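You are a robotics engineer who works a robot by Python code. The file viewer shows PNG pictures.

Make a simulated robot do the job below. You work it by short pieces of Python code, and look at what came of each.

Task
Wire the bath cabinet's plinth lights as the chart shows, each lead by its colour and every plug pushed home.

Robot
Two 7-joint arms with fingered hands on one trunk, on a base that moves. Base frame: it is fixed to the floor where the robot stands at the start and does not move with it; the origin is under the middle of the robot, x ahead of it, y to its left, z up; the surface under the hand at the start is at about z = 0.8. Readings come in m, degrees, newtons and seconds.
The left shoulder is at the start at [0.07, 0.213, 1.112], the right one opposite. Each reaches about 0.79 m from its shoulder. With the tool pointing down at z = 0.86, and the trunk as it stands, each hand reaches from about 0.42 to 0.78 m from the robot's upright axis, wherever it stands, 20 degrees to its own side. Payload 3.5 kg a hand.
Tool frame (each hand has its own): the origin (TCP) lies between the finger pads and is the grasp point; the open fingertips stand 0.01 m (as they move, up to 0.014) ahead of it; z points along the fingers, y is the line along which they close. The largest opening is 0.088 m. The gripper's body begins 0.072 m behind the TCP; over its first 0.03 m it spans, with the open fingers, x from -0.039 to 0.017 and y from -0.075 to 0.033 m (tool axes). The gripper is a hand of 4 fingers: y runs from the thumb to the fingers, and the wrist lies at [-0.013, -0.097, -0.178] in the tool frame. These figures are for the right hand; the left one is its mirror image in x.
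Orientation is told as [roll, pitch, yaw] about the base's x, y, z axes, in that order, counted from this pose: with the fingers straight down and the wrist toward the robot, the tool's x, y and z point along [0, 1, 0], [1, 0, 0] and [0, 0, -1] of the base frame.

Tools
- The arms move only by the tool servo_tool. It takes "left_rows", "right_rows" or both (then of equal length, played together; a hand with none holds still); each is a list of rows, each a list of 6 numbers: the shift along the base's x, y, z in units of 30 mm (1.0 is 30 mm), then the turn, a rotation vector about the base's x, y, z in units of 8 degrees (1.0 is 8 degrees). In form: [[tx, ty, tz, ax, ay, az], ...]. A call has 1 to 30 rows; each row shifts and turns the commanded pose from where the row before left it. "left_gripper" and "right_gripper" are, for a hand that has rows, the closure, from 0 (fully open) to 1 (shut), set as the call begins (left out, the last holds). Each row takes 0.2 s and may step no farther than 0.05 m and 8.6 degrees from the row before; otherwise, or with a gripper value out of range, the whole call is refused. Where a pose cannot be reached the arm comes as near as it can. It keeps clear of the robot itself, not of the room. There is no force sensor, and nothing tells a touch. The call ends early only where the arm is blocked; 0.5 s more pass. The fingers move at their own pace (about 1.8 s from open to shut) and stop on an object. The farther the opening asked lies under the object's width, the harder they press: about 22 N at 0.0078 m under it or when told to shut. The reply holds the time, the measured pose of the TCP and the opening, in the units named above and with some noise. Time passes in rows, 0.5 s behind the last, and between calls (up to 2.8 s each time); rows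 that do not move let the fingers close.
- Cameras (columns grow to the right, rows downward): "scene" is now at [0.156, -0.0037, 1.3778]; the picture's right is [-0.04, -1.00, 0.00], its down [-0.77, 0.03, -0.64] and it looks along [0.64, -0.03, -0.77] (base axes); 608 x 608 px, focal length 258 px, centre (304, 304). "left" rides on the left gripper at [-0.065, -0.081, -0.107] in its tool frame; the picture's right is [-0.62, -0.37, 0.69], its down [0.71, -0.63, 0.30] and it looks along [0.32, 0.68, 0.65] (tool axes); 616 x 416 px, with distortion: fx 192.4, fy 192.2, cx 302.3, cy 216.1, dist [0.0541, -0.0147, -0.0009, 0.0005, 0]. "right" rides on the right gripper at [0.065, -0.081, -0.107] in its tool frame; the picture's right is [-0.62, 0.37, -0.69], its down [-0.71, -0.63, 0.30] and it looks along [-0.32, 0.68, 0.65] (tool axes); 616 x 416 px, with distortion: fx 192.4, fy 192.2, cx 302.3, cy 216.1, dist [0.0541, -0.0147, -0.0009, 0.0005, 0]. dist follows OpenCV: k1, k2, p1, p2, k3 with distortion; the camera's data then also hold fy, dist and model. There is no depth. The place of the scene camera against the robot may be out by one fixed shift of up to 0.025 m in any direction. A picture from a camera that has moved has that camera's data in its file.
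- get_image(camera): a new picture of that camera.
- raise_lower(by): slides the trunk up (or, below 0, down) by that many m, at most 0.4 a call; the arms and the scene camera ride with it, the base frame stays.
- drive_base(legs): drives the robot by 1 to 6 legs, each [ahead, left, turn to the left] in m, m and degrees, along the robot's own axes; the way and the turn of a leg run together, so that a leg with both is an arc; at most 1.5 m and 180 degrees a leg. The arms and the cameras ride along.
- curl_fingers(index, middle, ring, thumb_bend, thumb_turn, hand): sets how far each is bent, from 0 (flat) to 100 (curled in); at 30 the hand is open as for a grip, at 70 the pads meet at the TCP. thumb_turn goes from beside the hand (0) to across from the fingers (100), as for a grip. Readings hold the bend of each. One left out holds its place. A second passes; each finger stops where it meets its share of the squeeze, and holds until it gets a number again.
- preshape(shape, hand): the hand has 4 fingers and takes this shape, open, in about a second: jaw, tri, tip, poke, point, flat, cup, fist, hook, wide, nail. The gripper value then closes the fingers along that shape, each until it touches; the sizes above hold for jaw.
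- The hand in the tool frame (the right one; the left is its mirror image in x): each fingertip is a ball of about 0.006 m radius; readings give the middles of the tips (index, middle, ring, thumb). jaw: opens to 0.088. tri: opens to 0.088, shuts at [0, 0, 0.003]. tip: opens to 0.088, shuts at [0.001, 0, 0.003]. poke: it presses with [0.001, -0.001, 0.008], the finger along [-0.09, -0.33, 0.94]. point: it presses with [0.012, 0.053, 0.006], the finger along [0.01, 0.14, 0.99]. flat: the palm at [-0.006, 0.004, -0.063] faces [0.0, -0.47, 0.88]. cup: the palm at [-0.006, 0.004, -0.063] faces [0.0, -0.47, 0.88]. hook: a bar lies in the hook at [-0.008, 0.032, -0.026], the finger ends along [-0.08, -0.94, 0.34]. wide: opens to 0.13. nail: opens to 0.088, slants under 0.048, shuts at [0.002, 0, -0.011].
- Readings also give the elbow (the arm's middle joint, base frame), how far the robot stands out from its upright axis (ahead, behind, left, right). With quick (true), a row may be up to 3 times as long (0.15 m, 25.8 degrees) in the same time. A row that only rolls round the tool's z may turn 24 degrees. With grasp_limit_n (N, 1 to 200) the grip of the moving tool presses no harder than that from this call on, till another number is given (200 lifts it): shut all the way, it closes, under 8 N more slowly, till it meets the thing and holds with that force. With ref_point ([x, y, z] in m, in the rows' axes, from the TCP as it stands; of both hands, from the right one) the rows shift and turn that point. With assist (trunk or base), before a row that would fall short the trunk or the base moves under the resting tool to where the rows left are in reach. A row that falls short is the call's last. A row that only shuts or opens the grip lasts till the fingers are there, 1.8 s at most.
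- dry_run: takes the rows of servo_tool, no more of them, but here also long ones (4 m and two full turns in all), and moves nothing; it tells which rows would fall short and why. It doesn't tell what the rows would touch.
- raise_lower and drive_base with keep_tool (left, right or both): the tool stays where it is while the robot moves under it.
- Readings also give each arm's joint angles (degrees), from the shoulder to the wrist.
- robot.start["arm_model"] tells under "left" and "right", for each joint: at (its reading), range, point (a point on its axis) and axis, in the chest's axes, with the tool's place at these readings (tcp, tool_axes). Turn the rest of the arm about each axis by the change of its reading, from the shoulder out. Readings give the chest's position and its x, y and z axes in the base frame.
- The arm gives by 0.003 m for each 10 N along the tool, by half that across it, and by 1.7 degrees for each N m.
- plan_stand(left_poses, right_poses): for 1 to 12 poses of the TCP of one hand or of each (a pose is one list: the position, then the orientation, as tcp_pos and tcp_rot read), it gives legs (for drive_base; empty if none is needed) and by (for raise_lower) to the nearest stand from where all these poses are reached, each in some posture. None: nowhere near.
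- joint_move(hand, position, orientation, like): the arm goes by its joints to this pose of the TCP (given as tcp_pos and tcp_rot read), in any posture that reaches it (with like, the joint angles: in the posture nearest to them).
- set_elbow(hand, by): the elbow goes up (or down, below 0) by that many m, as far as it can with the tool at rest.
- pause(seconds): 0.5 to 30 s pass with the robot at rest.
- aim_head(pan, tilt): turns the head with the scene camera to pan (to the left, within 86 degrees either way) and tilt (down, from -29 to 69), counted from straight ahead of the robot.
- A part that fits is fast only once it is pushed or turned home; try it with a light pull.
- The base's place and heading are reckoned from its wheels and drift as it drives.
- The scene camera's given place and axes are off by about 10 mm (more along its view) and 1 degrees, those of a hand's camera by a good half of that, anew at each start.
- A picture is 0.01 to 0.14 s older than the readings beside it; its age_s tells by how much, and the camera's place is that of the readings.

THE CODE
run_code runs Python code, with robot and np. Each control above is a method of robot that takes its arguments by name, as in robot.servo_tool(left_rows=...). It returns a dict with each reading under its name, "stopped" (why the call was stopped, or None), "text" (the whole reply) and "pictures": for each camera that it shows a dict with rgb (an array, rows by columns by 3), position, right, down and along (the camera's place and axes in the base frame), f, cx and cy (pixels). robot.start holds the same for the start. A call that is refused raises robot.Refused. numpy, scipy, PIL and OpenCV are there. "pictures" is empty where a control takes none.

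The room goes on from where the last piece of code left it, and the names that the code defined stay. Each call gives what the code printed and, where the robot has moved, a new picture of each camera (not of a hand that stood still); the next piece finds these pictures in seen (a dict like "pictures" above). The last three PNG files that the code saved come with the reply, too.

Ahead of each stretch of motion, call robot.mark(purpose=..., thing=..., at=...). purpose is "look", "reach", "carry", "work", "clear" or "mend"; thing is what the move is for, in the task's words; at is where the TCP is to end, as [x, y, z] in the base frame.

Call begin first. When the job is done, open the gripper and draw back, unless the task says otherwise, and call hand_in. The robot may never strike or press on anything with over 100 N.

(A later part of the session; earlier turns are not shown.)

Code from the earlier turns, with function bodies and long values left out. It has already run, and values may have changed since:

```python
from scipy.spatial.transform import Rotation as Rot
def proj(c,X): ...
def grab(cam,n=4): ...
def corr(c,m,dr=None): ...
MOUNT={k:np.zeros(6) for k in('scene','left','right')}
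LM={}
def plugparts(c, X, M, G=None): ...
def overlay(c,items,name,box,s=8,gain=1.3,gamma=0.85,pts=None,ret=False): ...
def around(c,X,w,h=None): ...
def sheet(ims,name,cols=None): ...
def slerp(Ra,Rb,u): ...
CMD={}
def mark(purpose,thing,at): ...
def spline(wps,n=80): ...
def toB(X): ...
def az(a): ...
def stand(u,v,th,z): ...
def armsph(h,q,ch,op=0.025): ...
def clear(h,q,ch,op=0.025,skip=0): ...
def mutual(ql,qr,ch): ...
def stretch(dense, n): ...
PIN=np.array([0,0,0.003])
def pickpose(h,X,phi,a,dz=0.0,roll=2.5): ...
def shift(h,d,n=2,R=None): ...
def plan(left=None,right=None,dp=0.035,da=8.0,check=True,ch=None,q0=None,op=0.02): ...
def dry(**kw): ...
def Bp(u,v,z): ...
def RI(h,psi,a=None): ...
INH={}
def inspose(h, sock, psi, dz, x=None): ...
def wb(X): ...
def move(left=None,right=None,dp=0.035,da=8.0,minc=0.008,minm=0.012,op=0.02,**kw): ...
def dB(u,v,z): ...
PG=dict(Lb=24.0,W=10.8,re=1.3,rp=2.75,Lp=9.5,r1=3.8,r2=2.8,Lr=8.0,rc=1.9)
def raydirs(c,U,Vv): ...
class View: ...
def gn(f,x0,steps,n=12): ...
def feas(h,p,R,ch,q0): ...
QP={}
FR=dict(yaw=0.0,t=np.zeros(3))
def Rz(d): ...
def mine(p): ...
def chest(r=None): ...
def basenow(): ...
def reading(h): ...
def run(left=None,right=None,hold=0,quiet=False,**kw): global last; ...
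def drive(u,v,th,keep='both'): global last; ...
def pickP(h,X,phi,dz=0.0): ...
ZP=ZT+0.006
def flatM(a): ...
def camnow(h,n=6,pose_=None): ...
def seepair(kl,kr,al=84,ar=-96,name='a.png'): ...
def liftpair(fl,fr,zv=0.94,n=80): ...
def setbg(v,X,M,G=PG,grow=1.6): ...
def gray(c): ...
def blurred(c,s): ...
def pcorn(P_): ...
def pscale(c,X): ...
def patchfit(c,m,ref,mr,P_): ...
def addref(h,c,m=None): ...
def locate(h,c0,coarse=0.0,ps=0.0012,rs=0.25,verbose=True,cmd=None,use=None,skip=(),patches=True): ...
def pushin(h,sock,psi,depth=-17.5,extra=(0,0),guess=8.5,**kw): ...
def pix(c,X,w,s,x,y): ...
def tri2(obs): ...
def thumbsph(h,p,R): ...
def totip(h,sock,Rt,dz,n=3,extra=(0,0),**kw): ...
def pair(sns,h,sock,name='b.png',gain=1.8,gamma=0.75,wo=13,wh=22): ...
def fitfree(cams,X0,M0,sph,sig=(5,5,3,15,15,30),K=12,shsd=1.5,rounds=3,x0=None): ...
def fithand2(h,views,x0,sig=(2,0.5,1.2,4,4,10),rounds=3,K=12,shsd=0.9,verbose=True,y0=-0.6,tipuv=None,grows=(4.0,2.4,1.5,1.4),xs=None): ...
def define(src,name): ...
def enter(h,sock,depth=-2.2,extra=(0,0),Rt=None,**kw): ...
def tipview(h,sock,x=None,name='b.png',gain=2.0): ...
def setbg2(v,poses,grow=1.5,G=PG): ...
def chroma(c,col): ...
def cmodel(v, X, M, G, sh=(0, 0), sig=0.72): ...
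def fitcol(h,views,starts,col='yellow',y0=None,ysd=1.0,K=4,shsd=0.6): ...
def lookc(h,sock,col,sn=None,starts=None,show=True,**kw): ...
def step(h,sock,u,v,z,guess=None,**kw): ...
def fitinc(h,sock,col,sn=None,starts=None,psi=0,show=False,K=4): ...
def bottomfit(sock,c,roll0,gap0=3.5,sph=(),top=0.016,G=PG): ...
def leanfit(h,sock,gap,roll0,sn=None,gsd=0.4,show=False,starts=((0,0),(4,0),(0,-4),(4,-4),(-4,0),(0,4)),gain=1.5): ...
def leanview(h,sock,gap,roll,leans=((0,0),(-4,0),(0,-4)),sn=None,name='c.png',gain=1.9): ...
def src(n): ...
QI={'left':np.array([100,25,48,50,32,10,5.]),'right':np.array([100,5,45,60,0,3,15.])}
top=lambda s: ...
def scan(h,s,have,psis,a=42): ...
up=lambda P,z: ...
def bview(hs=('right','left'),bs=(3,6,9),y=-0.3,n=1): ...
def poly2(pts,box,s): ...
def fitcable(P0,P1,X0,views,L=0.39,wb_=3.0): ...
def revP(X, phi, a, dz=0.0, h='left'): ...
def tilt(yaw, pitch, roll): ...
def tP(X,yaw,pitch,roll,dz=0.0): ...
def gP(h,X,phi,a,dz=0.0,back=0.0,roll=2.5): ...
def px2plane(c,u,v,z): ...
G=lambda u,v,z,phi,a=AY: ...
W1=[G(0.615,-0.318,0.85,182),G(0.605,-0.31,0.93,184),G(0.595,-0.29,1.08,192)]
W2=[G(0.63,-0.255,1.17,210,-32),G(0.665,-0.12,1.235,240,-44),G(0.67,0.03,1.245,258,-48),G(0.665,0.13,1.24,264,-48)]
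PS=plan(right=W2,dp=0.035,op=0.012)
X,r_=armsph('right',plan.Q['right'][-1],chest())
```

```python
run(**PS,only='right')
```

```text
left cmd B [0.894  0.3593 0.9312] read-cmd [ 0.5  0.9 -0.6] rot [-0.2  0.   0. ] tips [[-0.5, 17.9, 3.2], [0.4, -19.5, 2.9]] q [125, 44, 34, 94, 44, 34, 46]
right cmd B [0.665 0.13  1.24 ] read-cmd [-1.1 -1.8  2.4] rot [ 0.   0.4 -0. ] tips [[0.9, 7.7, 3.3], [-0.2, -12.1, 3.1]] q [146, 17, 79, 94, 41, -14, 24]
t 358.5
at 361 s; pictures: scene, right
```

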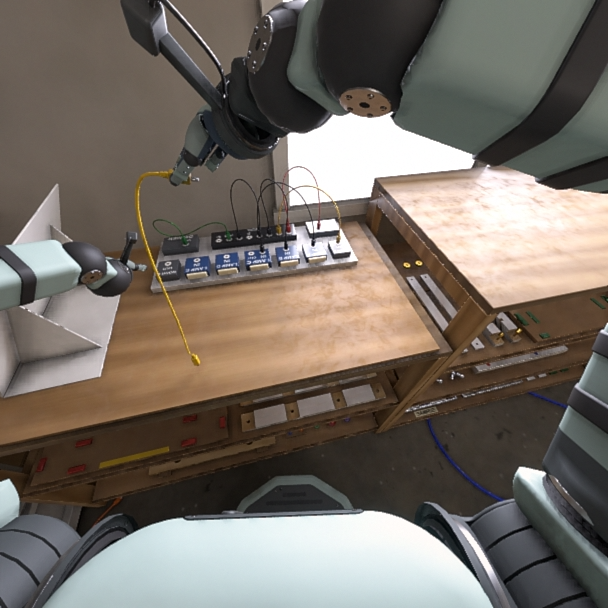

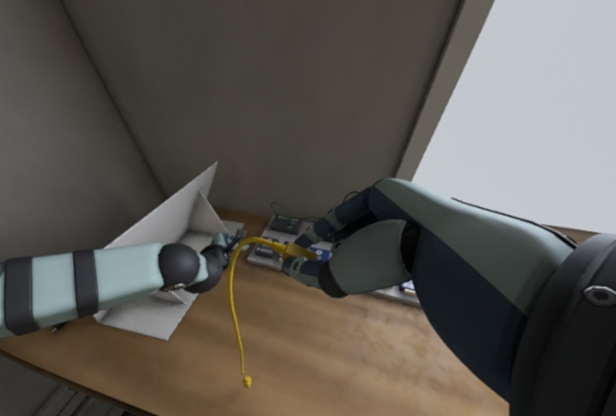

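```python
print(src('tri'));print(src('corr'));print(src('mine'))
p,R=reading('right');cr=camnow('right',4,pose_=(p,R))
def scenecam(n=4):
    g=grab('scene',n);c=corr(dict(g),MOUNT['scene']);Ry=Rz(-FR['yaw']);c=dict(c)
    c['position']=mine(c['position'])
    for k in('right','down','along'): c[k]=Ry@c[k]
    c['rgb']=g['rgb'];return c
cs=scenecam()
def tri3(obs):
    A=np.zeros((3,3));b=np.zeros(3)
    for c,u,v in obs:
        d=raydirs(c,np.array([float(u)]),np.array([float(v)]))[0];d=d/np.linalg.norm(d);Mx=np.eye(3)-np.outer(d,d);A+=Mx;b+=Mx@c['position']
    X=np.linalg.solve(A,b);return X,[np.round(proj(c,X)-[u,v],1).tolist() for c,u,v in obs]
X,e=tri3([(cs,195,359),(cr,248,381)]);print(toB(X),e)
sheet([overlay(cs,[],'',(170,335,220,385),8,pts=None,ret=True),overlay(cr,[],'',(223,356,273,406),8,ret=True),overlay(cs,[],'',(150,225,250,290),4,pts=[proj(cs,LM[k]) for k in('DOORR','E','D')],ret=True)],'a.png')
```

```text
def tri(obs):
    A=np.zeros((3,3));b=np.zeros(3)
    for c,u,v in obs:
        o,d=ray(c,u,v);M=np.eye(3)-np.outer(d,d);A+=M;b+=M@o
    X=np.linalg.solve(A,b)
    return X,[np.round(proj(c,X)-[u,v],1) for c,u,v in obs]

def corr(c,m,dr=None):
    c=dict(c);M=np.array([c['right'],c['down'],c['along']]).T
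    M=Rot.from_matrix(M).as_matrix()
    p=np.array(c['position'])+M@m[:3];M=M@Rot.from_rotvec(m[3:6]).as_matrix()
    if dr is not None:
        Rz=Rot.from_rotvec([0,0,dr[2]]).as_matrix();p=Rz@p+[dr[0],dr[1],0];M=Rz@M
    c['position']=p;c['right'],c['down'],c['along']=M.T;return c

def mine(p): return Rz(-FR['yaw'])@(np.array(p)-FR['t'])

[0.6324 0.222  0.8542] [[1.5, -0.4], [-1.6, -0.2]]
at 368 s; pictures: a.png
```

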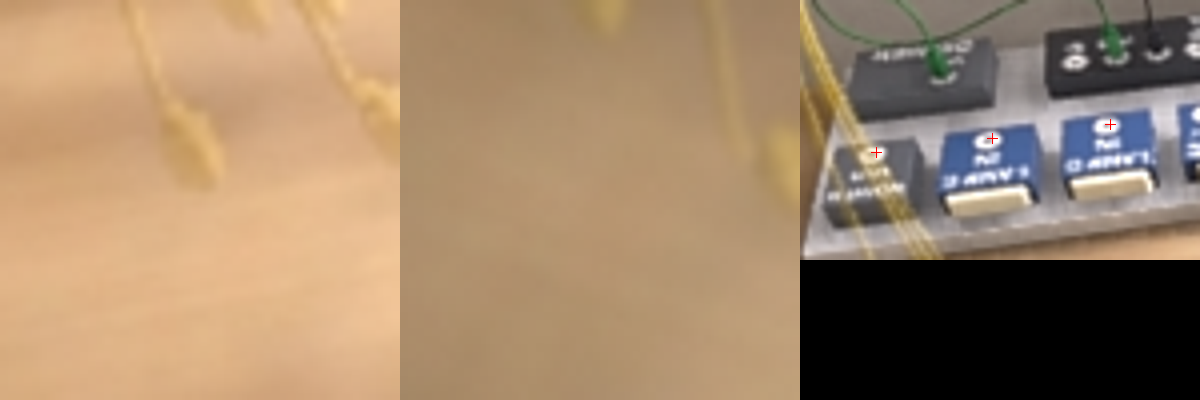

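```python
W3=[G(0.67,0.115,1.205,267,-46),G(0.672,0.04,1.15,270,-40),G(0.678,-0.085,1.035,272,-30),G(0.685,-0.185,0.905,273,-24),G(0.688,-0.215,0.85,273,-22),G(0.689,-0.228,0.828,273,-22)]
mark('carry','second yellow lead along the bench front',W3[-1][0])
move(right=W3,dp=0.034,op=0.012,only='right',minc=0.003)
```

```text
right rows 18 ikerr [0.    0.001] clear (0.02, 'table', 7, 18) end (0.02, 'table', 7) q [112, 54, 42, 99, 14, -4, -50] min [112, 16, 42, 93, 14, -13, -50] max [146, 54, 78, 112, 40, -3, 24]
right cables (0.25, 'yL', 4, 17)
mutual (0.178, 1)
every row is in reach
left cmd B [0.894  0.3593 0.9312] read-cmd [-0.7  0.7 -0.4] rot [-0.2  0.  -0. ] tips [[-0.5, 17.9, 3.2], [0.4, -19.5, 2.9]] q [125, 44, 34, 94, 44, 34, 46]
right cmd B [ 0.689 -0.228  0.828] read-cmd [ 0.2 -3.5 -0.5] rot [0.  0.2 0.1] tips [[1.7, 8.9, 4.2], [1.6, -10.7, 2.1]] q [111, 55, 44, 99, 16, -4, -51]
t 373.4
at 374 s; pictures: scene, right
```

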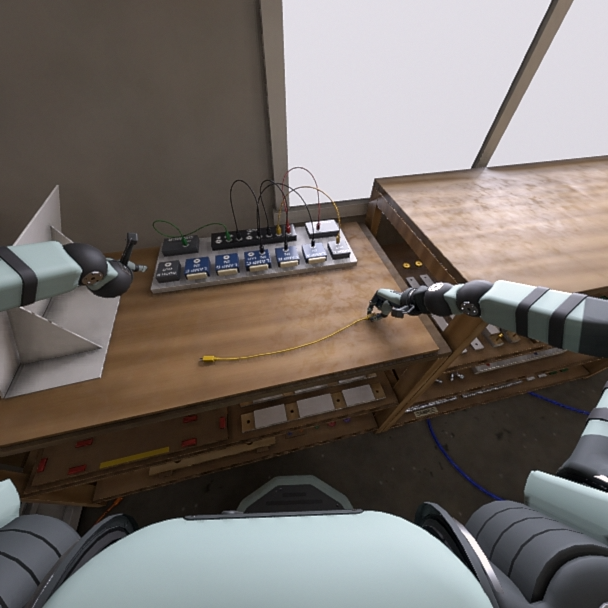

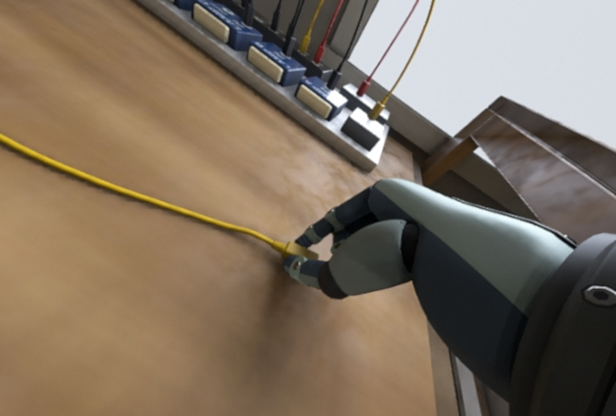

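```python
cs=scenecam(6)
sheet([overlay(cs,[],'',(190,340,250,376),14,gain=1.1,ret=True)],'a.png')
off=np.mean([proj(cs,LM[k]) for k in('DOORR','E','D')],0);print(off)
Xl=px2plane(cs,208.3+0.6,358.3-0.5,ZP);Xb=px2plane(cs,225+0.6,358.5-0.5,0.816);d=Xl-Xb;al=np.degrees(np.arctan2(d[1],d[0]));print(toB(Xl),al)
p,R=reading('right');Xr=p+R@PIN+az(273-6.4)*0.001;Xr[2]=ZP;print(toB(Xr))
LM['yL2']=Xl;LM['yR2']=Xr
b=basenow();print(b)
for st in(b[:3],(0.16,0.04,-8),(0.16,0.02,-10),(0.14,0.04,-5)):
    ch=stand(*st,1.094);o_=[feas(h,*pickP(h,X,a),ch,QP[h]) for h,X,a in(('left',Xl,al),('right',Xr,-93.4))]
    print(st,[(bool(k[0]),int(k[2]),k[1].round(0).tolist()) for k in o_],mutual(o_[0][1],o_[1][1],ch))
```

```text
[197.7982 260.0352]
[0.6522 0.2042 0.8184] 72.87056681501663
[ 0.6897 -0.2313  0.8184]
(0.19035866143986732, 0.0843651728979126, -10.514483441240223, 1.0958)
(0.19035866143986732, 0.0843651728979126, -10.514483441240223) [(True, 5, [118.0, -16.0, 33.0, 122.0, 76.0, 17.0, 27.0]), (True, 19, [117.0, -2.0, 27.0, 105.0, 58.0, 31.0, -12.0])] 0.062
(0.16, 0.04, -8) [(True, 11, [118.0, -10.0, 28.0, 119.0, 71.0, 24.0, 17.0]), (True, 15, [115.0, -6.0, 29.0, 98.0, 60.0, 25.0, -12.0])] 0.052
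(0.16, 0.02, -10) [(True, 13, [119.0, -6.0, 25.0, 123.0, 71.0, 28.0, 18.0]), (True, 10, [114.0, -11.0, 31.0, 94.0, 62.0, 23.0, -12.0])] 0.047
(0.14, 0.04, -5) [(True, 10, [118.0, -10.0, 29.0, 112.0, 68.0, 24.0, 8.0]), (True, 17, [115.0, -4.0, 26.0, 96.0, 59.0, 25.0, -14.0])] 0.054
at 374 s; pictures: a.png
```

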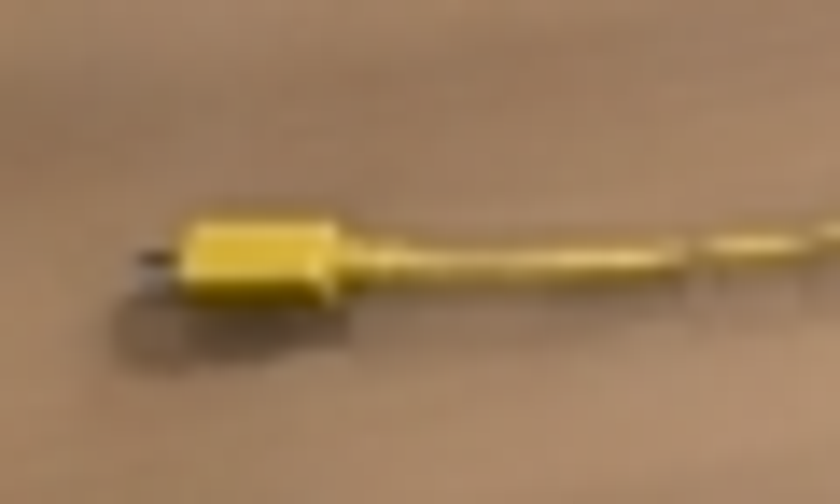

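```python
HL=pickP('left',Xl,al,0.022);HR=pickP('right',Xr,-93.4,0.022)
p,R=CMD['right'];p1=p+[0,0,-0.0035]
wl=[(Bp(0.79,0.31,0.955),slerp(CMD['left'][1],HL[1],0.4)),(Bp(0.68,0.225,0.90),slerp(CMD['left'][1],HL[1],0.85)),HL]
wr=[(p1,R),(p1+[0,0,0.02],slerp(R,HR[1],0.15)),(HR[0]+[0,0,0.004],slerp(R,HR[1],0.7)),HR]
PS=plan(left=wl,right=tuple(spline(wr,100)),dp=0.04,da=8,op=0.025)
print(plan.Q['left'].round(0)[::2])
n=len(PS['left'])
PSr=[(p,R),(p1,R),(p1,R),(p1,R)]+stretch(spline(wr,100),n-4)[1:]
print(len(PSr),n);PS['right']=PSr
T={h:PS[h]+[pickP(h,X,a,0.0)] for h,X,a in(('left',Xl,al),('right',Xr,-93.4))}
dry(**T)
```

```text
left rows 15 ikerr [0.    0.001] clear (0.032, 'table', 3, 15) end (0.032, 'table', 3) q [120, -12, 38, 124, 81, 16, 25] min [120, -12, 30, 93, 43, 16, 25] max [140, 44, 39, 128, 81, 34, 46]
right rows 15 ikerr [0.    0.001] clear (0.023, 'table', 3, 1) end (0.032, 'table', 3) q [115, 10, 40, 106, 69, 36, -20] min [110, 10, 40, 99, 15, -3, -51] max [120, 55, 44, 110, 69, 36, -20]
left cables (0.185, 'g', 0, 1)
right cables (0.25, 'yL', 2, 6)
mutual (0.071, 15)
[[125.  44.  34.  93.  43.  34.  46.]
 [131.  43.  32. 100.  49.  33.  40.]
 [136.  40.  30. 108.  55.  32.  34.]
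 [139.  34.  31. 115.  63.  29.  31.]
 [140.  26.  32. 122.  69.  26.  29.]
 [137.  16.  35. 126.  73.  22.  29.]
 [133.   4.  38. 128.  77.  19.  28.]
 [123.  -9.  39. 125.  80.  16.  26.]]
16 16
every row is in reach
at 374 s; pictures: scene
```

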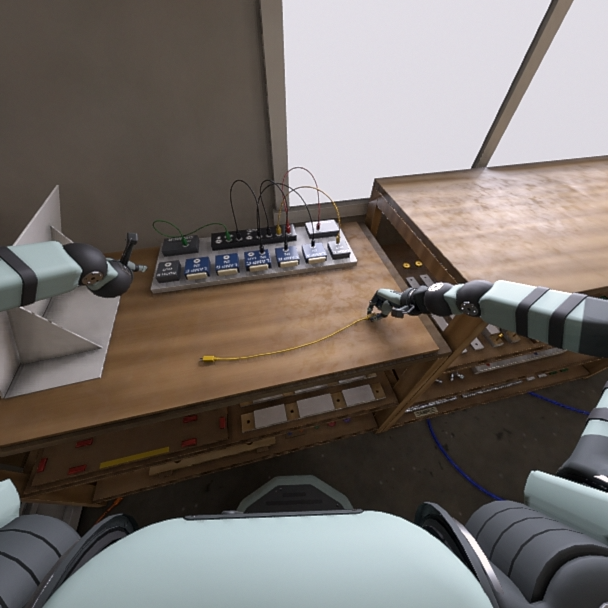

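```python
mark('reach','second yellow lead, both plugs',pickP('left',Xl,al)[0])
run(**PS,left_gripper=0.78,right_gripper=0.78)
o=seepair('yL2','yR2',al,-93)
```

```text
left cmd B [0.6508 0.1973 0.8426] read-cmd [ 0.4  0.3 -0.9] rot [ 0.  -0.   0.2] tips [[-0.4, 15.0, 2.8], [0.3, -16.3, 2.3]] q [125, -18, 34, 125, 72, 13, 27]
right cmd B [ 0.6892 -0.2243  0.8426] read-cmd [-1.5 -3.4 -1.9] rot [0.4 0.2 0. ] tips [[0.7, 15.9, 3.4], [-0.5, -15.9, 2.2]] q [116, 11, 40, 107, 69, 36, -20]
t 377.8
plug B [0.6481 0.2023 0.8184] moved [-1.3  0.6  0. ] az 76.5 sd [0.06 0.06 0.01 0.14] roll 0.0 cost/px 2.82
plug B [ 0.6895 -0.2345  0.8184] moved [-0.5  0.9 -0. ] az -101.7 sd [0.04 0.07 0.01 0.12] roll 0.0 cost/px 4.72
at 378 s; pictures: scene, right, left, a.png
```

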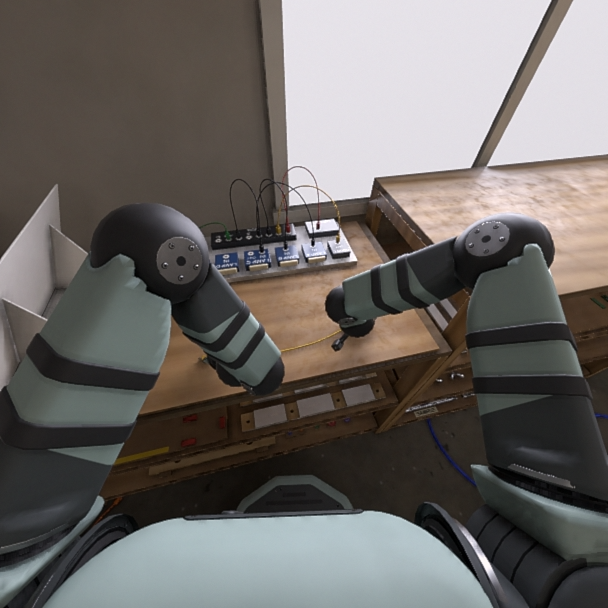

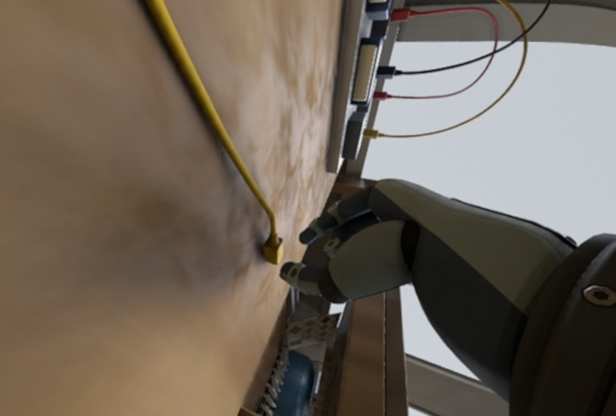

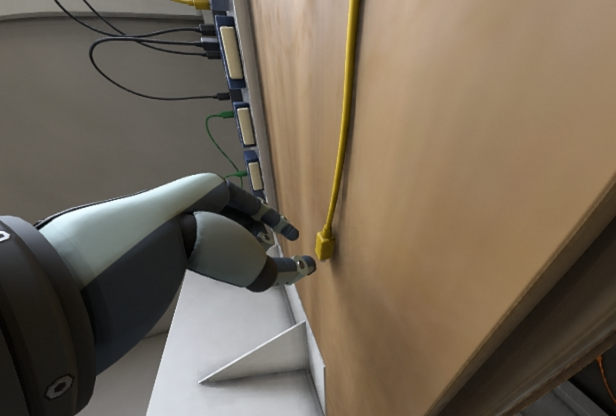

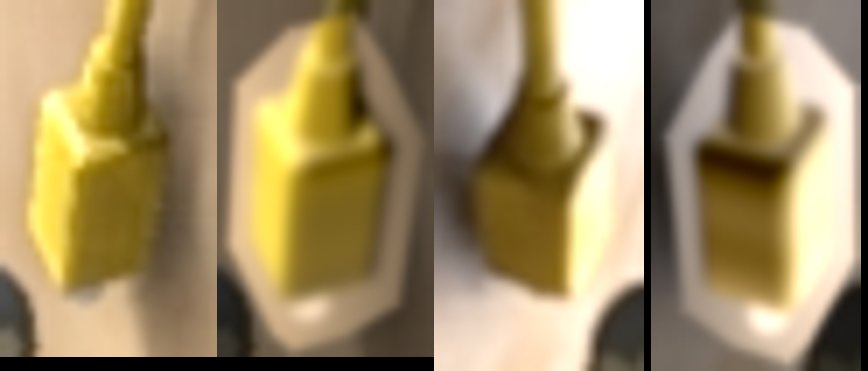

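```python
ims=[]
for h in('left','right'):
    c=camnow(h,8);X,a=o[h]
    x,(Xf,Mf),cost,Vs=fitfree([c],X,flatM(a),[],sig=(4,4,0.4,4,4,5))
    x2,(Xf2,Mf2),cost2,Vs=fitfree([c],X,flatM(a+6),[],sig=(4,4,0.4,4,4,5))
    print(h,x.round(1),round(cost),toB(Xf).round(4),Mf[:,0].round(3),'|',x2.round(1),round(cost2),toB(Xf2).round(4),Mf2[:,0].round(3))
    b=around(c,X,24)
    ims+=[overlay(c,[],'',b,9,gain=1.1,ret=True)]+[overlay(c,[plugparts(c,Xk,Mk)],'',b,9,gain=1.1,ret=True) for Xk,Mk in((X,flatM(a)),(Xf,Mf),(Xf2,Mf2))]
sheet(ims,'a.png',4)
```

```text
left [ 1.9  1.  -0.4  3.4 -0.9 -0.4] 1332 [0.65   0.2033 0.818 ] [0.234 0.97  0.06 ] | [ 2.6  2.1 -0.4  6.8 -0.7 -1. ] 1757 [0.6506 0.2044 0.818 ] [0.13  0.984 0.119]
right [ 0.1  0.9 -0.2  1.9  2.2  2.8] 2203 [ 0.6897 -0.2336  0.8182] [-0.203 -0.979 -0.029] | [-0.3  0.9 -0.1  4.6  0.7  3. ] 1456 [ 0.6892 -0.2336  0.8183] [-0.099 -0.992 -0.081]
at 378 s; pictures: a.png
```

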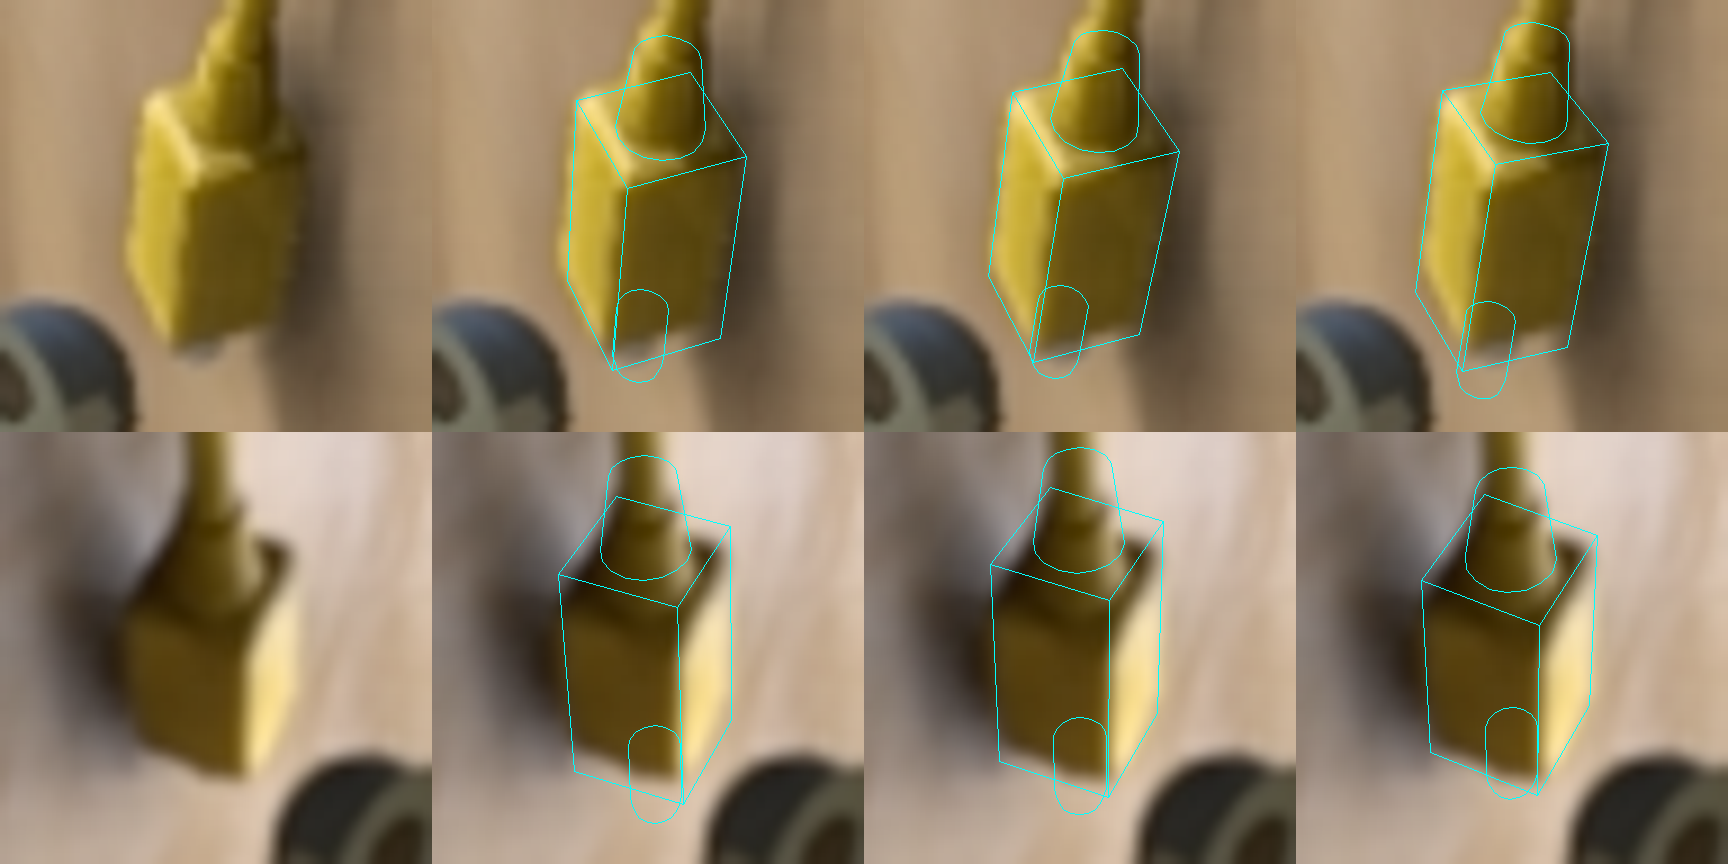

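```python
def tiltM(a,pt,ro=0): return flatM(a)@Rot.from_euler('Y',-pt,degrees=True).as_matrix()@Rot.from_euler('X',ro,degrees=True).as_matrix()
def seeplug3(c,X0,a0,sph=(),pt0=0.0,z0=None,zsd=0.3,rounds=3,K=12,verbose=True,col=None):
    z0=ZP if z0 is None else z0;X0=np.r_[np.array(X0,float)[:2],z0];x=np.array([0,0,0,a0,pt0,0.]);rr=(X0-c['position']);rr=rr/-rr[2]
    def un(x): return X0+np.r_[x[:2],0]/1000-rr*(x[2]+10*(np.hypot(np.sin(np.radians(x[4])),0.01)-0.01))/1000,tiltM(x[3],x[4],x[5])
    for it in range(rounds):
        X,M=un(x);pts=np.array([X+M@[i,j,k] for i,w in((-0.012,.006),(0.012,.006),(0.0225,.003),(-0.020,.003)) for j in(-w,w) for k in(-w,w)])
        v=View(c,pts,6,sph);setbg(v,X,M,grow=[3,2,1.4,1.4][it])
        f=lambda x:np.r_[v.model(*un(x),PG,None,(0,0),0.75),x[2]/zsd*K*0.5,x[4]/8*K*0.5,x[5]/4*K*0.5]
        x,r,sd=gn(f,x,[0.2,0.2,0.2,0.7,0.7,1.0],n=20)
    X,M=un(x)
    if verbose: print('plug B',toB(X).round(4),'az %.1f pitch %.1f roll %.1f'%tuple(x[3:6]),'dz',x[2].round(1),'cost',round(r@r))
    return X,M,x,r@r
ims=[];o3={}
for h,sts in(('left',((76,0),(72,4),(69,6))),('right',((-100,0),(-94,-6),(-90,-9)))):
    c=camnow(h,8);X,a=o[h];b=around(c,X,24);ims.append(overlay(c,[],'',b,9,gain=1.1,ret=True));rs=[]
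    for a0,p0 in sts:
        rs.append(seeplug3(c,X,a0,pt0=p0));ims.append(overlay(c,[plugparts(c,*rs[-1][:2])],'',b,9,gain=1.1,ret=True))
    o3[h]=min(rs,key=lambda r:r[3])
sheet(ims,'a.png',4)
```

```text
plug B [0.6483 0.2019 0.8188] az 76.5 pitch 3.7 roll -0.5 dz -0.1 cost 1419
plug B [0.6484 0.2021 0.819 ] az 76.9 pitch 4.4 roll -1.2 dz -0.1 cost 1498
plug B [0.6486 0.2021 0.8193] az 77.9 pitch 6.3 roll -3.1 dz -0.1 cost 1704
plug B [ 0.6874 -0.231   0.8193] az -90.6 pitch -6.2 roll 2.5 dz -0.1 cost 1192
plug B [ 0.6877 -0.2315  0.8192] az -91.3 pitch -5.7 roll 2.5 dz -0.1 cost 1222
plug B [ 0.6873 -0.2309  0.8193] az -90.8 pitch -6.3 roll 2.3 dz -0.1 cost 1167
at 378 s; pictures: a.png
```

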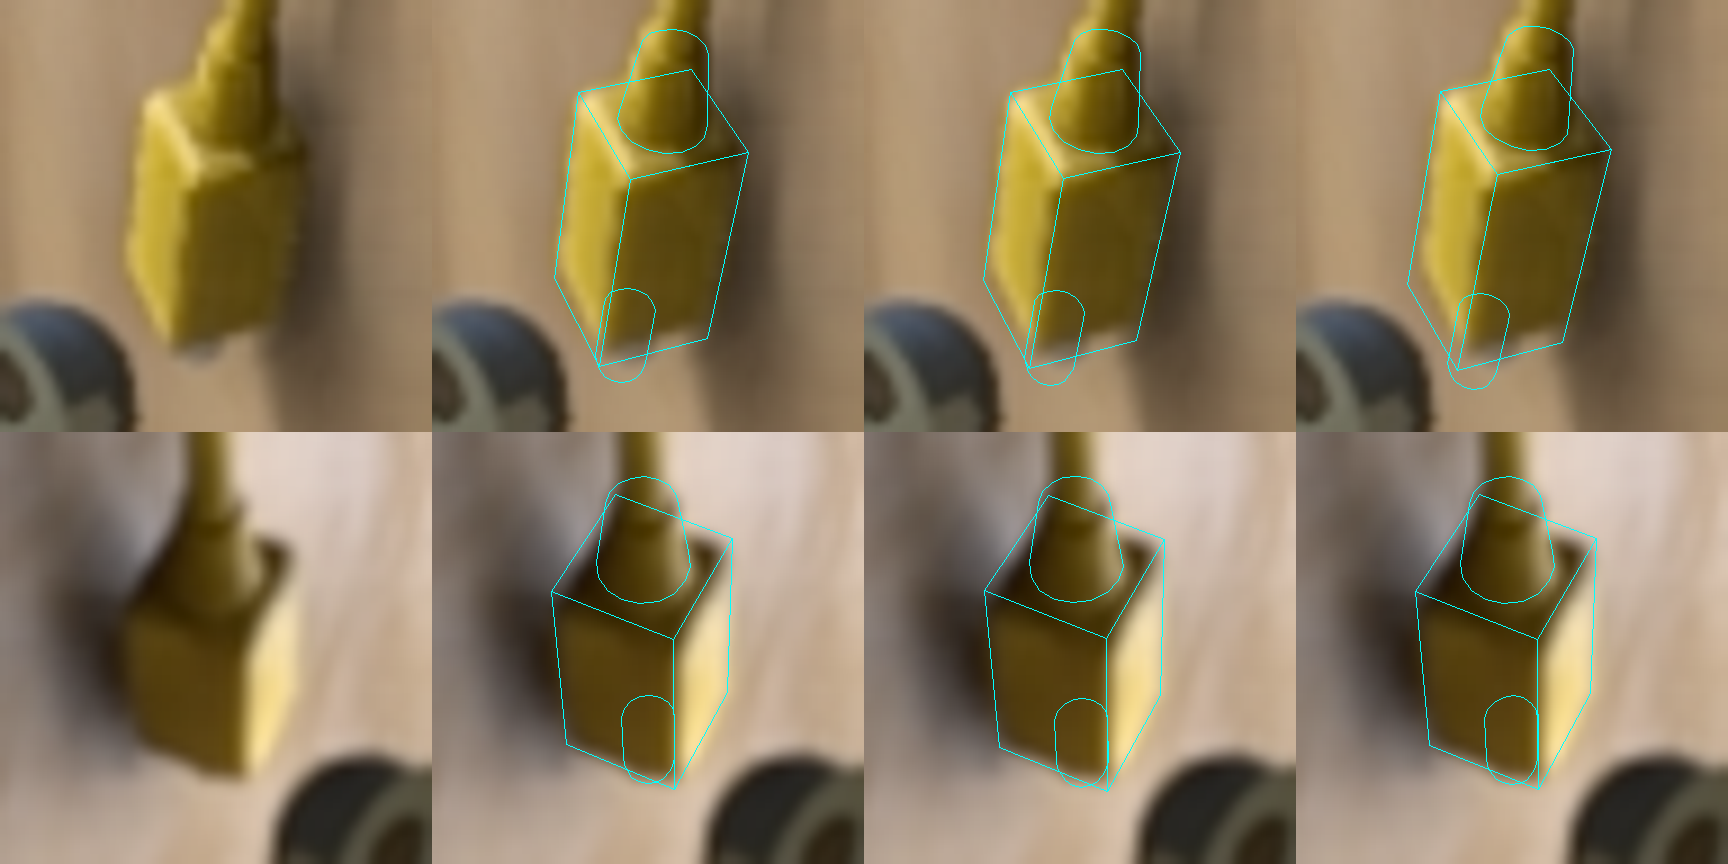

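```python
XL=np.r_[o3['left'][0][:2],ZP];XR=np.r_[o3['right'][0][:2],ZP]
TG={'left':pickpose('left',XL,75.0,42,0.0001),'right':pickpose('right',XR,-91.3,38,0.0010)}
PS={}
for h,(pt,Rt) in TG.items():
    p,R=CMD[h];d=pt-p;PS[h]=[(p,R)]+[(p+np.array([d[0],d[1],0])*min(1,t*1.6)+[0,0,d[2]*t],slerp(R,Rt,min(1,t*1.6))) for t in(.3,.62,.87,1)];print(h,(toB(d)*1000).round(1))
if dry(**PS): run(**PS)
def openfit(h,X,a,pt):
    p,R=reading(h);p=(p+CMD[h][0])/2;R=slerp(CMD[h][1],R,0.4);c=camnow(h,8,pose_=(p,R));f=np.array(last[h+'_fingertips'])
    sph=[(p+R@(f[3]+np.array(d)),r_) for d,r_ in(([0,0,0],.0075),([0,-.003,-.006],.0085),([0,-.005,-.012],.0095))]+[(p+R@f[0],0.0065)]
    Xf,Mf,x,cost=seeplug3(c,X,a,sph,pt0=pt,zsd=0.6);d=Xf-(p+R@PIN)
    print(h,'b',round(d@Mf[:,0]*1000,1),'y',round(d@R[:,1]*1000,1),'dz',round(d[2]*1000,1))
    b=around(c,X,24);return [overlay(c,[],'',b,9,gain=1.2,ret=True),overlay(c,[plugparts(c,Xf,Mf)],'',b,9,gain=1.2,ret=True),overlay(c,[plugparts(c,np.r_[X[:2],Xf[2]],tiltM(a,pt))],'',b,9,gain=1.2,ret=True)]
sheet(openfit('left',XL,75,3.7)+openfit('right',XR,-91,-6),'a.png',3)
```

```text
left [ -4.   -2.7 -21. ]
right [ -1.4   3.7 -19. ]
every row is in reach
left cmd B [0.6472 0.195  0.8207] read-cmd [-0.9 -2.   0.6] rot [ 0.1  0.1 -0.2] tips [[-0.4, 15.0, 2.8], [0.3, -16.3, 2.3]] q [121, -20, 33, 122, 73, 12, 29]
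right cmd B [ 0.6866 -0.2241  0.8218] read-cmd [0.5 1.8 0.2] rot [-0.4 -0.1 -0.2] tips [[0.7, 15.9, 3.4], [-0.5, -15.9, 2.2]] q [114, 13, 39, 108, 63, 39, -23]
t 379.5
plug B [0.6455 0.2019 0.8193] az 83.0 pitch 7.1 roll -2.5 dz -0.2 cost 656
left b 6.0 y -2.7 dz 0.6
plug B [ 0.6873 -0.2266  0.8198] az -76.5 pitch -9.1 roll 3.0 dz -0.1 cost 803
right b 1.5 y 0.2 dz 0.3
at 380 s; pictures: scene, right, left, a.png
```

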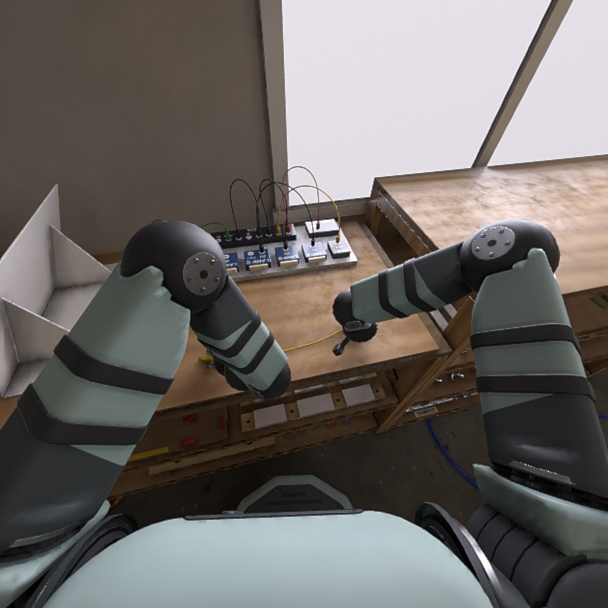

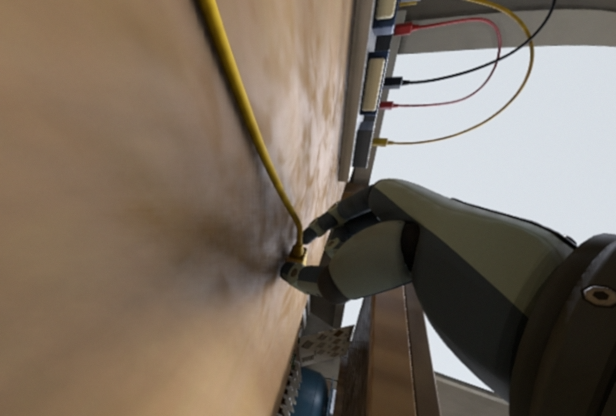

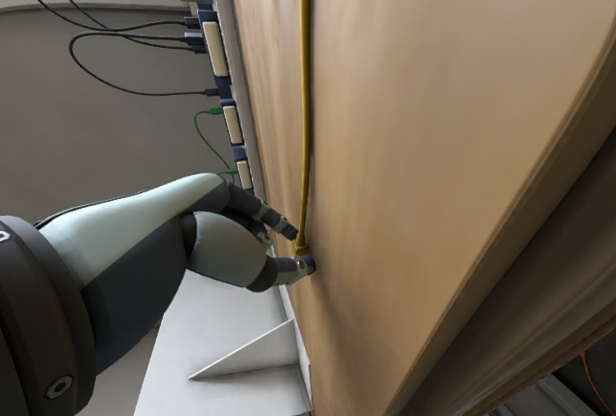

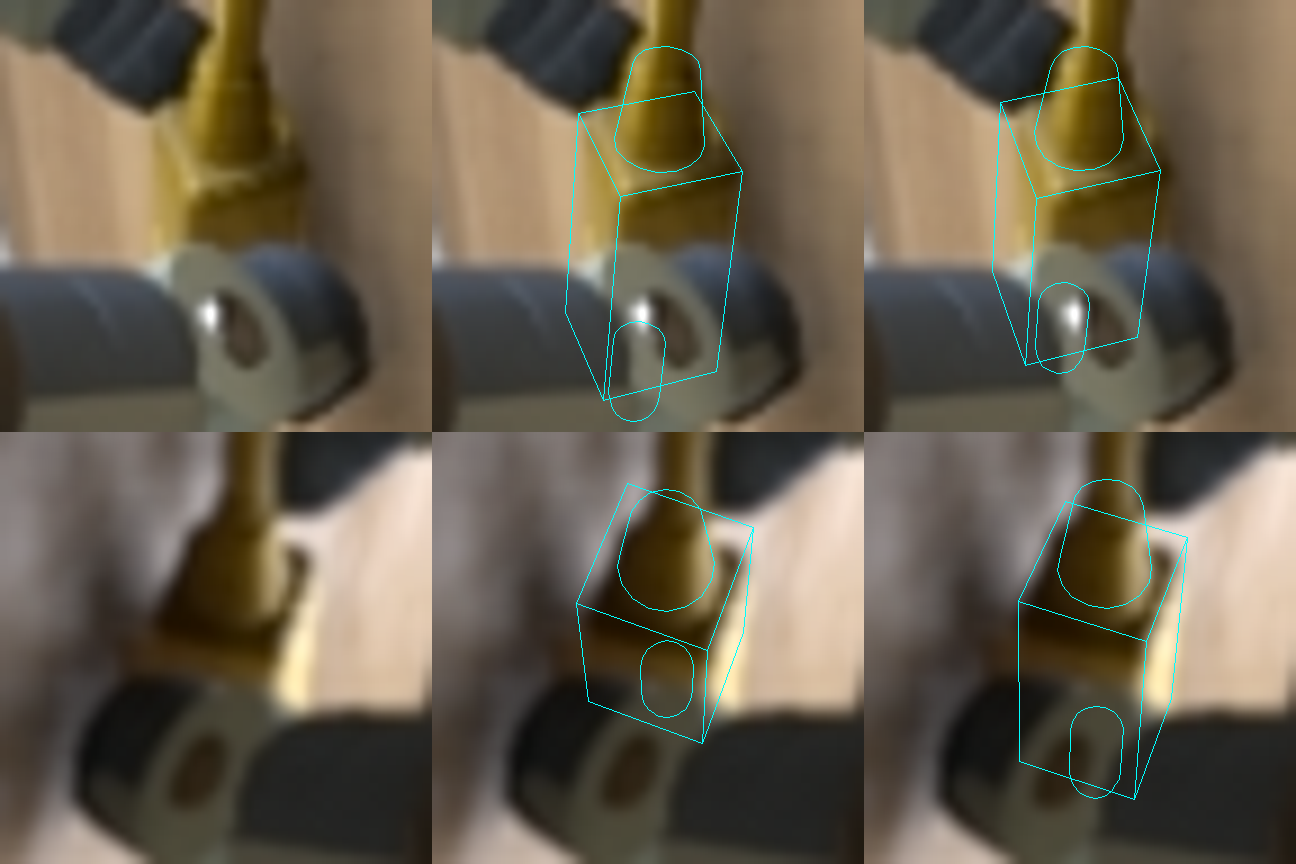

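```python
run(left=shift('left',az(75)*0.0008+dB(-0.3,0,0),1),right=shift('right',az(-91)*0.0022+dB(0,0,-0.3),1),quiet=True)
run(hold=3,left_gripper=1,right_gripper=1,grasp_limit_n=10)
bview()
```

```text
t 380.1
left cmd B [0.647  0.1958 0.8207] read-cmd [-1.6 -1.4  0.4] rot [ 0.2 -0.  -0.1] tips [[-1.2, 8.9, 3.0], [0.5, -9.9, 2.5]] q [121, -20, 33, 122, 73, 12, 29]
right cmd B [ 0.6868 -0.2263  0.8215] read-cmd [0.1 2.1 1.5] rot [-0.3 -0.1 -0.2] tips [[1.5, 9.8, 2.9], [0.0, -9.0, 3.0]] q [114, 13, 39, 108, 63, 39, -23]
t 382.1
at 382 s; pictures: scene, right, left, a.png
```

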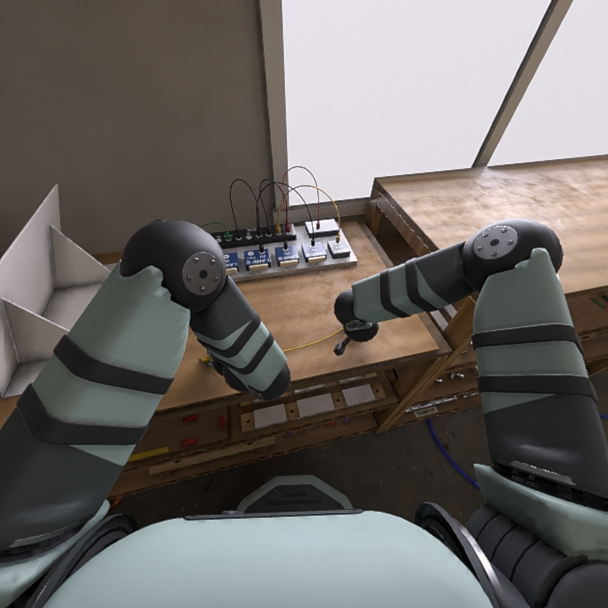

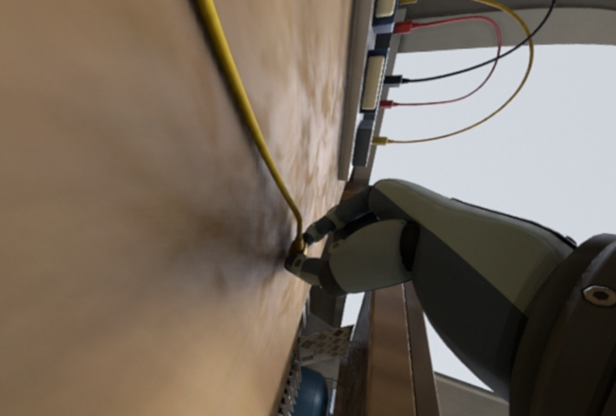

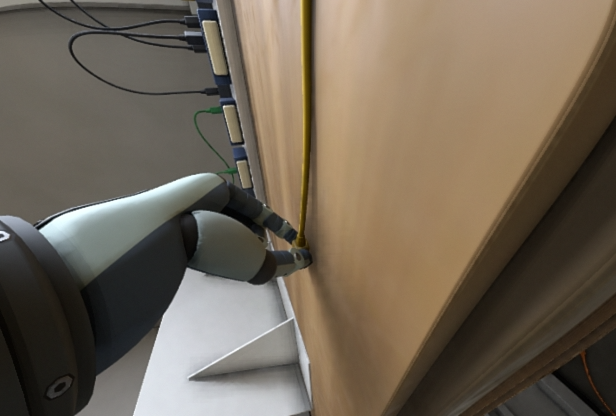

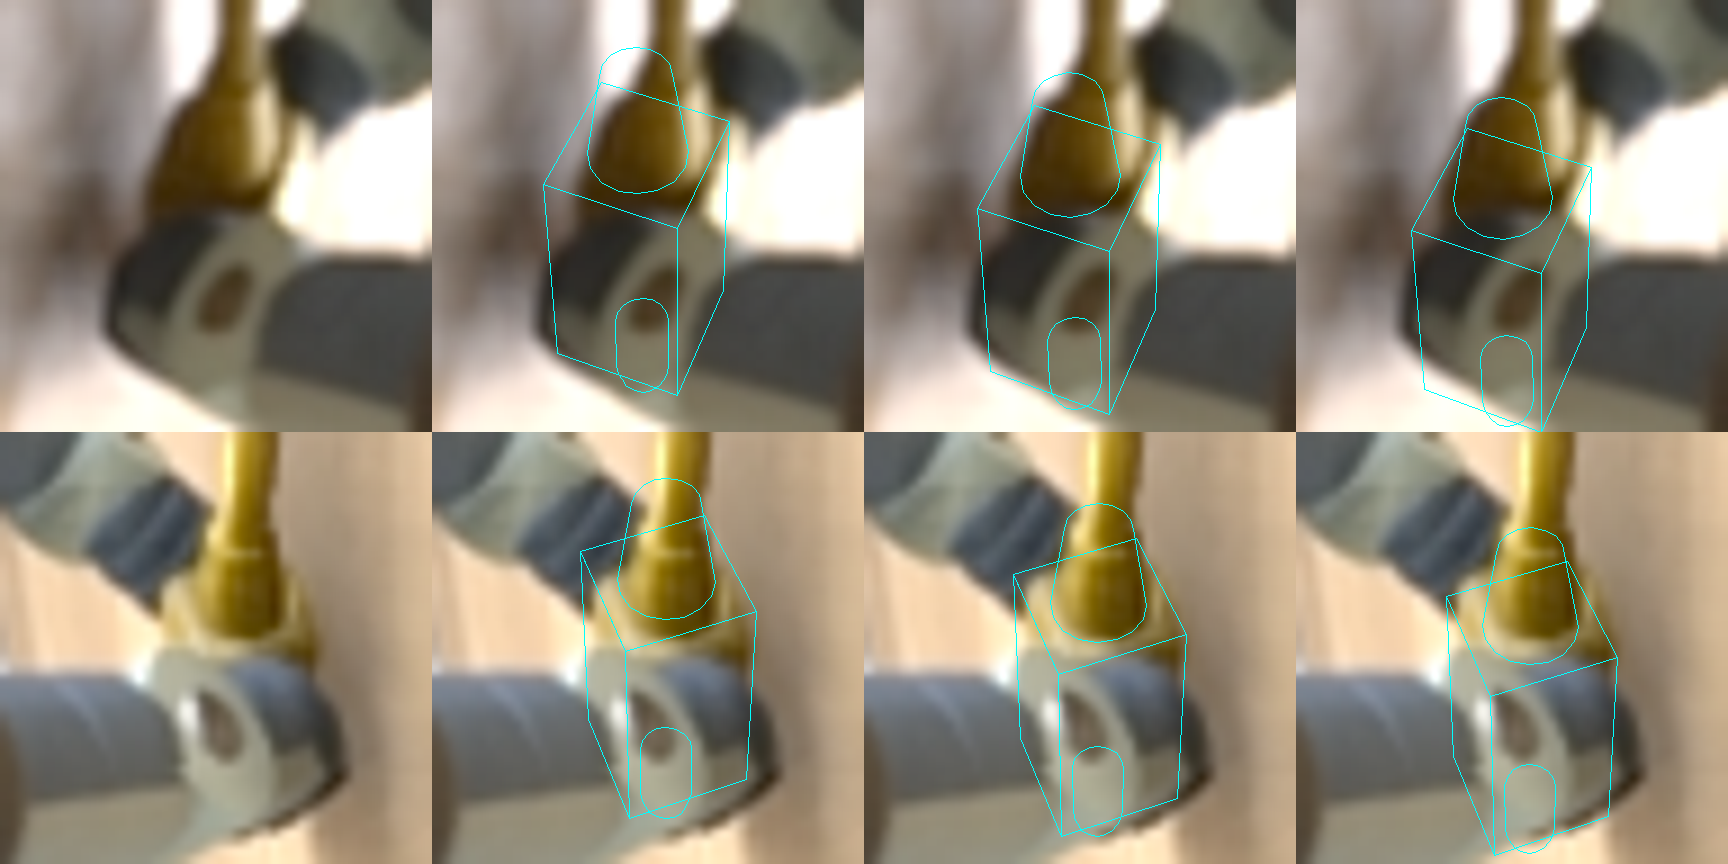

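```python
INH['left']=np.array([6.5,0.2,1.0,40,0,0.]);INH['right']=np.array([5.8,0.8,-1.5,44,0,0.])
for ps in(10,15,20,25):
    print(ps,[cabclear('right',*inspose('right','R',ps,dz),allk=True)[:2] for dz in(-0.0095,0.004,0.015)])
for z in(1.05,1.095):
  for st in((0.245,0.20,15),(0.245,0.24,13),(0.245,0.16,20),(0.245,0.2,18),(0.245,0.12,22),(0.245,0.12,0),(0.245,0.16,5)):
    ch=stand(*st,z);o_=[]
    for ps in(-35,-50):
        ok,q,mg=feas('left',*inspose('left','DOORR',ps,-0.008),ch,QI['left']);o_.append((ps,int(mg) if ok else None,clear('left',q,ch,skip=9)[:2] if ok else ''))
    for ps in(15,20):
        ok,q,mg=feas('right',*inspose('right','R',ps,-0.008),ch,QI['right']);o_.append((ps,int(mg) if ok else None))
    print(z,st,o_)
```

```text
10 [[(0.003, 'g', 2), (0.033, 'Ci', 4)], [(0.005, 'g', 2), (0.033, 'Ci', 4)], [(0.001, 'g', 2), (0.033, 'Ci', 4)]]
15 [[(0.002, 'g', 2), (0.03, 'Ci', 4)], [(0.004, 'g', 2), (0.03, 'Ci', 4)], [(-0.001, 'g', 2), (0.03, 'Ci', 4)]]
20 [[(0.001, 'g', 2), (0.027, 'Ci', 4)], [(0.002, 'g', 2), (0.027, 'Ci', 4)], [(-0.002, 'g', 2), (0.027, 'Ci', 4)]]
25 [[(0.0, 'g', 2), (0.024, 'Ci', 4)], [(0.001, 'g', 2), (0.024, 'Ci', 4)], [(-0.004, 'g', 2), (0.024, 'Ci', 4)]]
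1.05 (0.245, 0.2, 15) [(-35, 12, (0.03, 'mods')), (-50, 17, (0.017, 'chart')), (15, 8), (20, 8)]
1.05 (0.245, 0.24, 13) [(-35, 9, (0.03, 'mods')), (-50, 16, (0.002, 'chart')), (15, 9), (20, 11)]
1.05 (0.245, 0.16, 20) [(-35, 5, (0.03, 'mods')), (-50, 10, (0.034, 'mods')), (15, 9), (20, 10)]
1.05 (0.245, 0.2, 18) [(-35, 7, (0.03, 'mods')), (-50, 10, (0.034, 'mods')), (15, 10), (20, 13)]
1.05 (0.245, 0.12, 22) [(-35, 4, (0.03, 'mods')), (-50, 6, (0.034, 'mods')), (15, None), (20, 9)]
1.05 (0.245, 0.12, 0) [(-35, 49, (0.017, 'chart')), (-50, 54, (-0.006, 'chart')), (15, None), (20, None)]
1.05 (0.245, 0.16, 5) [(-35, 35, (0.017, 'chart')), (-50, 41, (-0.008, 'chart')), (15, None), (20, None)]
1.095 (0.245, 0.2, 15) [(-35, 9, (0.03, 'mods')), (-50, 17, (0.015, 'chart')), (15, None), (20, 9)]
1.095 (0.245, 0.24, 13) [(-35, 11, (0.03, 'mods')), (-50, 17, (-0.001, 'chart')), (15, 10), (20, 11)]
1.095 (0.245, 0.16, 20) [(-35, 5, (0.03, 'mods')), (-50, 6, (0.034, 'mods')), (15, None), (20, 10)]
1.095 (0.245, 0.2, 18) [(-35, 3, (0.03, 'mods')), (-50, 8, (0.034, 'mods')), (15, 10), (20, 12)]
1.095 (0.245, 0.12, 22) [(-35, 4, (0.03, 'mods')), (-50, None, ''), (15, None), (20, 9)]
1.095 (0.245, 0.12, 0) [(-35, 48, (0.021, 'chart')), (-50, 53, (-0.005, 'chart')), (15, None), (20, None)]
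1.095 (0.245, 0.16, 5) [(-35, 34, (0.019, 'chart')), (-50, 40, (-0.008, 'chart')), (15, None), (20, None)]
at 382 s; pictures: none, as the robot has not moved
```

```python
goal=(0.24,0.14,7,1.095)
FL=(Bp(0.93,0.32,0.925),RI('left',-38));FR_=(Bp(0.875,0.15,0.91),RI('right',55))
fl=carried(FL,goal);fr=carried(FR_,goal);print(toB(fl[0]),toB(fr[0]))
mark('carry','second yellow lead to DOOR R',inspose('left','DOORR',-36,0.018)[0])
LP=liftpair(fl,fr)
PS=plan(**LP,op=0.012);ride(goal,{h:plan.Q[h][-1] for h in plan.Q});ok=dry(**PS)
```

```text
[0.9025 0.0484 0.925 ] [ 0.7989 -0.0972  0.91  ]
left rows 15 ikerr [0.    0.001] clear (0.026, 'table', 3, 1) end (0.068, 'mods', 7) q [114, 14, 44, 80, 32, 24, 39] min [114, -18, 33, 80, 32, 13, 28] max [136, 18, 44, 129, 75, 24, 39]
right rows 15 ikerr [0.    0.001] clear (0.028, 'table', 3, 1) end (0.087, 'table', 7) q [108, 24, 61, 99, 45, 41, 36] min [108, 14, 39, 99, 45, 32, -24] max [123, 32, 62, 113, 62, 41, 36]
left cables (0.061, 'Ci', 0, 15)
right cables (0.164, 'A', 0, 15)
mutual (0.083, 14)
 ride left (0.062, 'mods', 0, np.float64(0.0)) (0.057, 'Ci', 0) end B [0.93  0.317 0.93 ]
 ride right (0.059, 'mods', 0, np.float64(1.0)) (0.098, 'Ci', 2) end B [0.874 0.147 0.915]
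every row is in reach
at 382 s; pictures: scene
```

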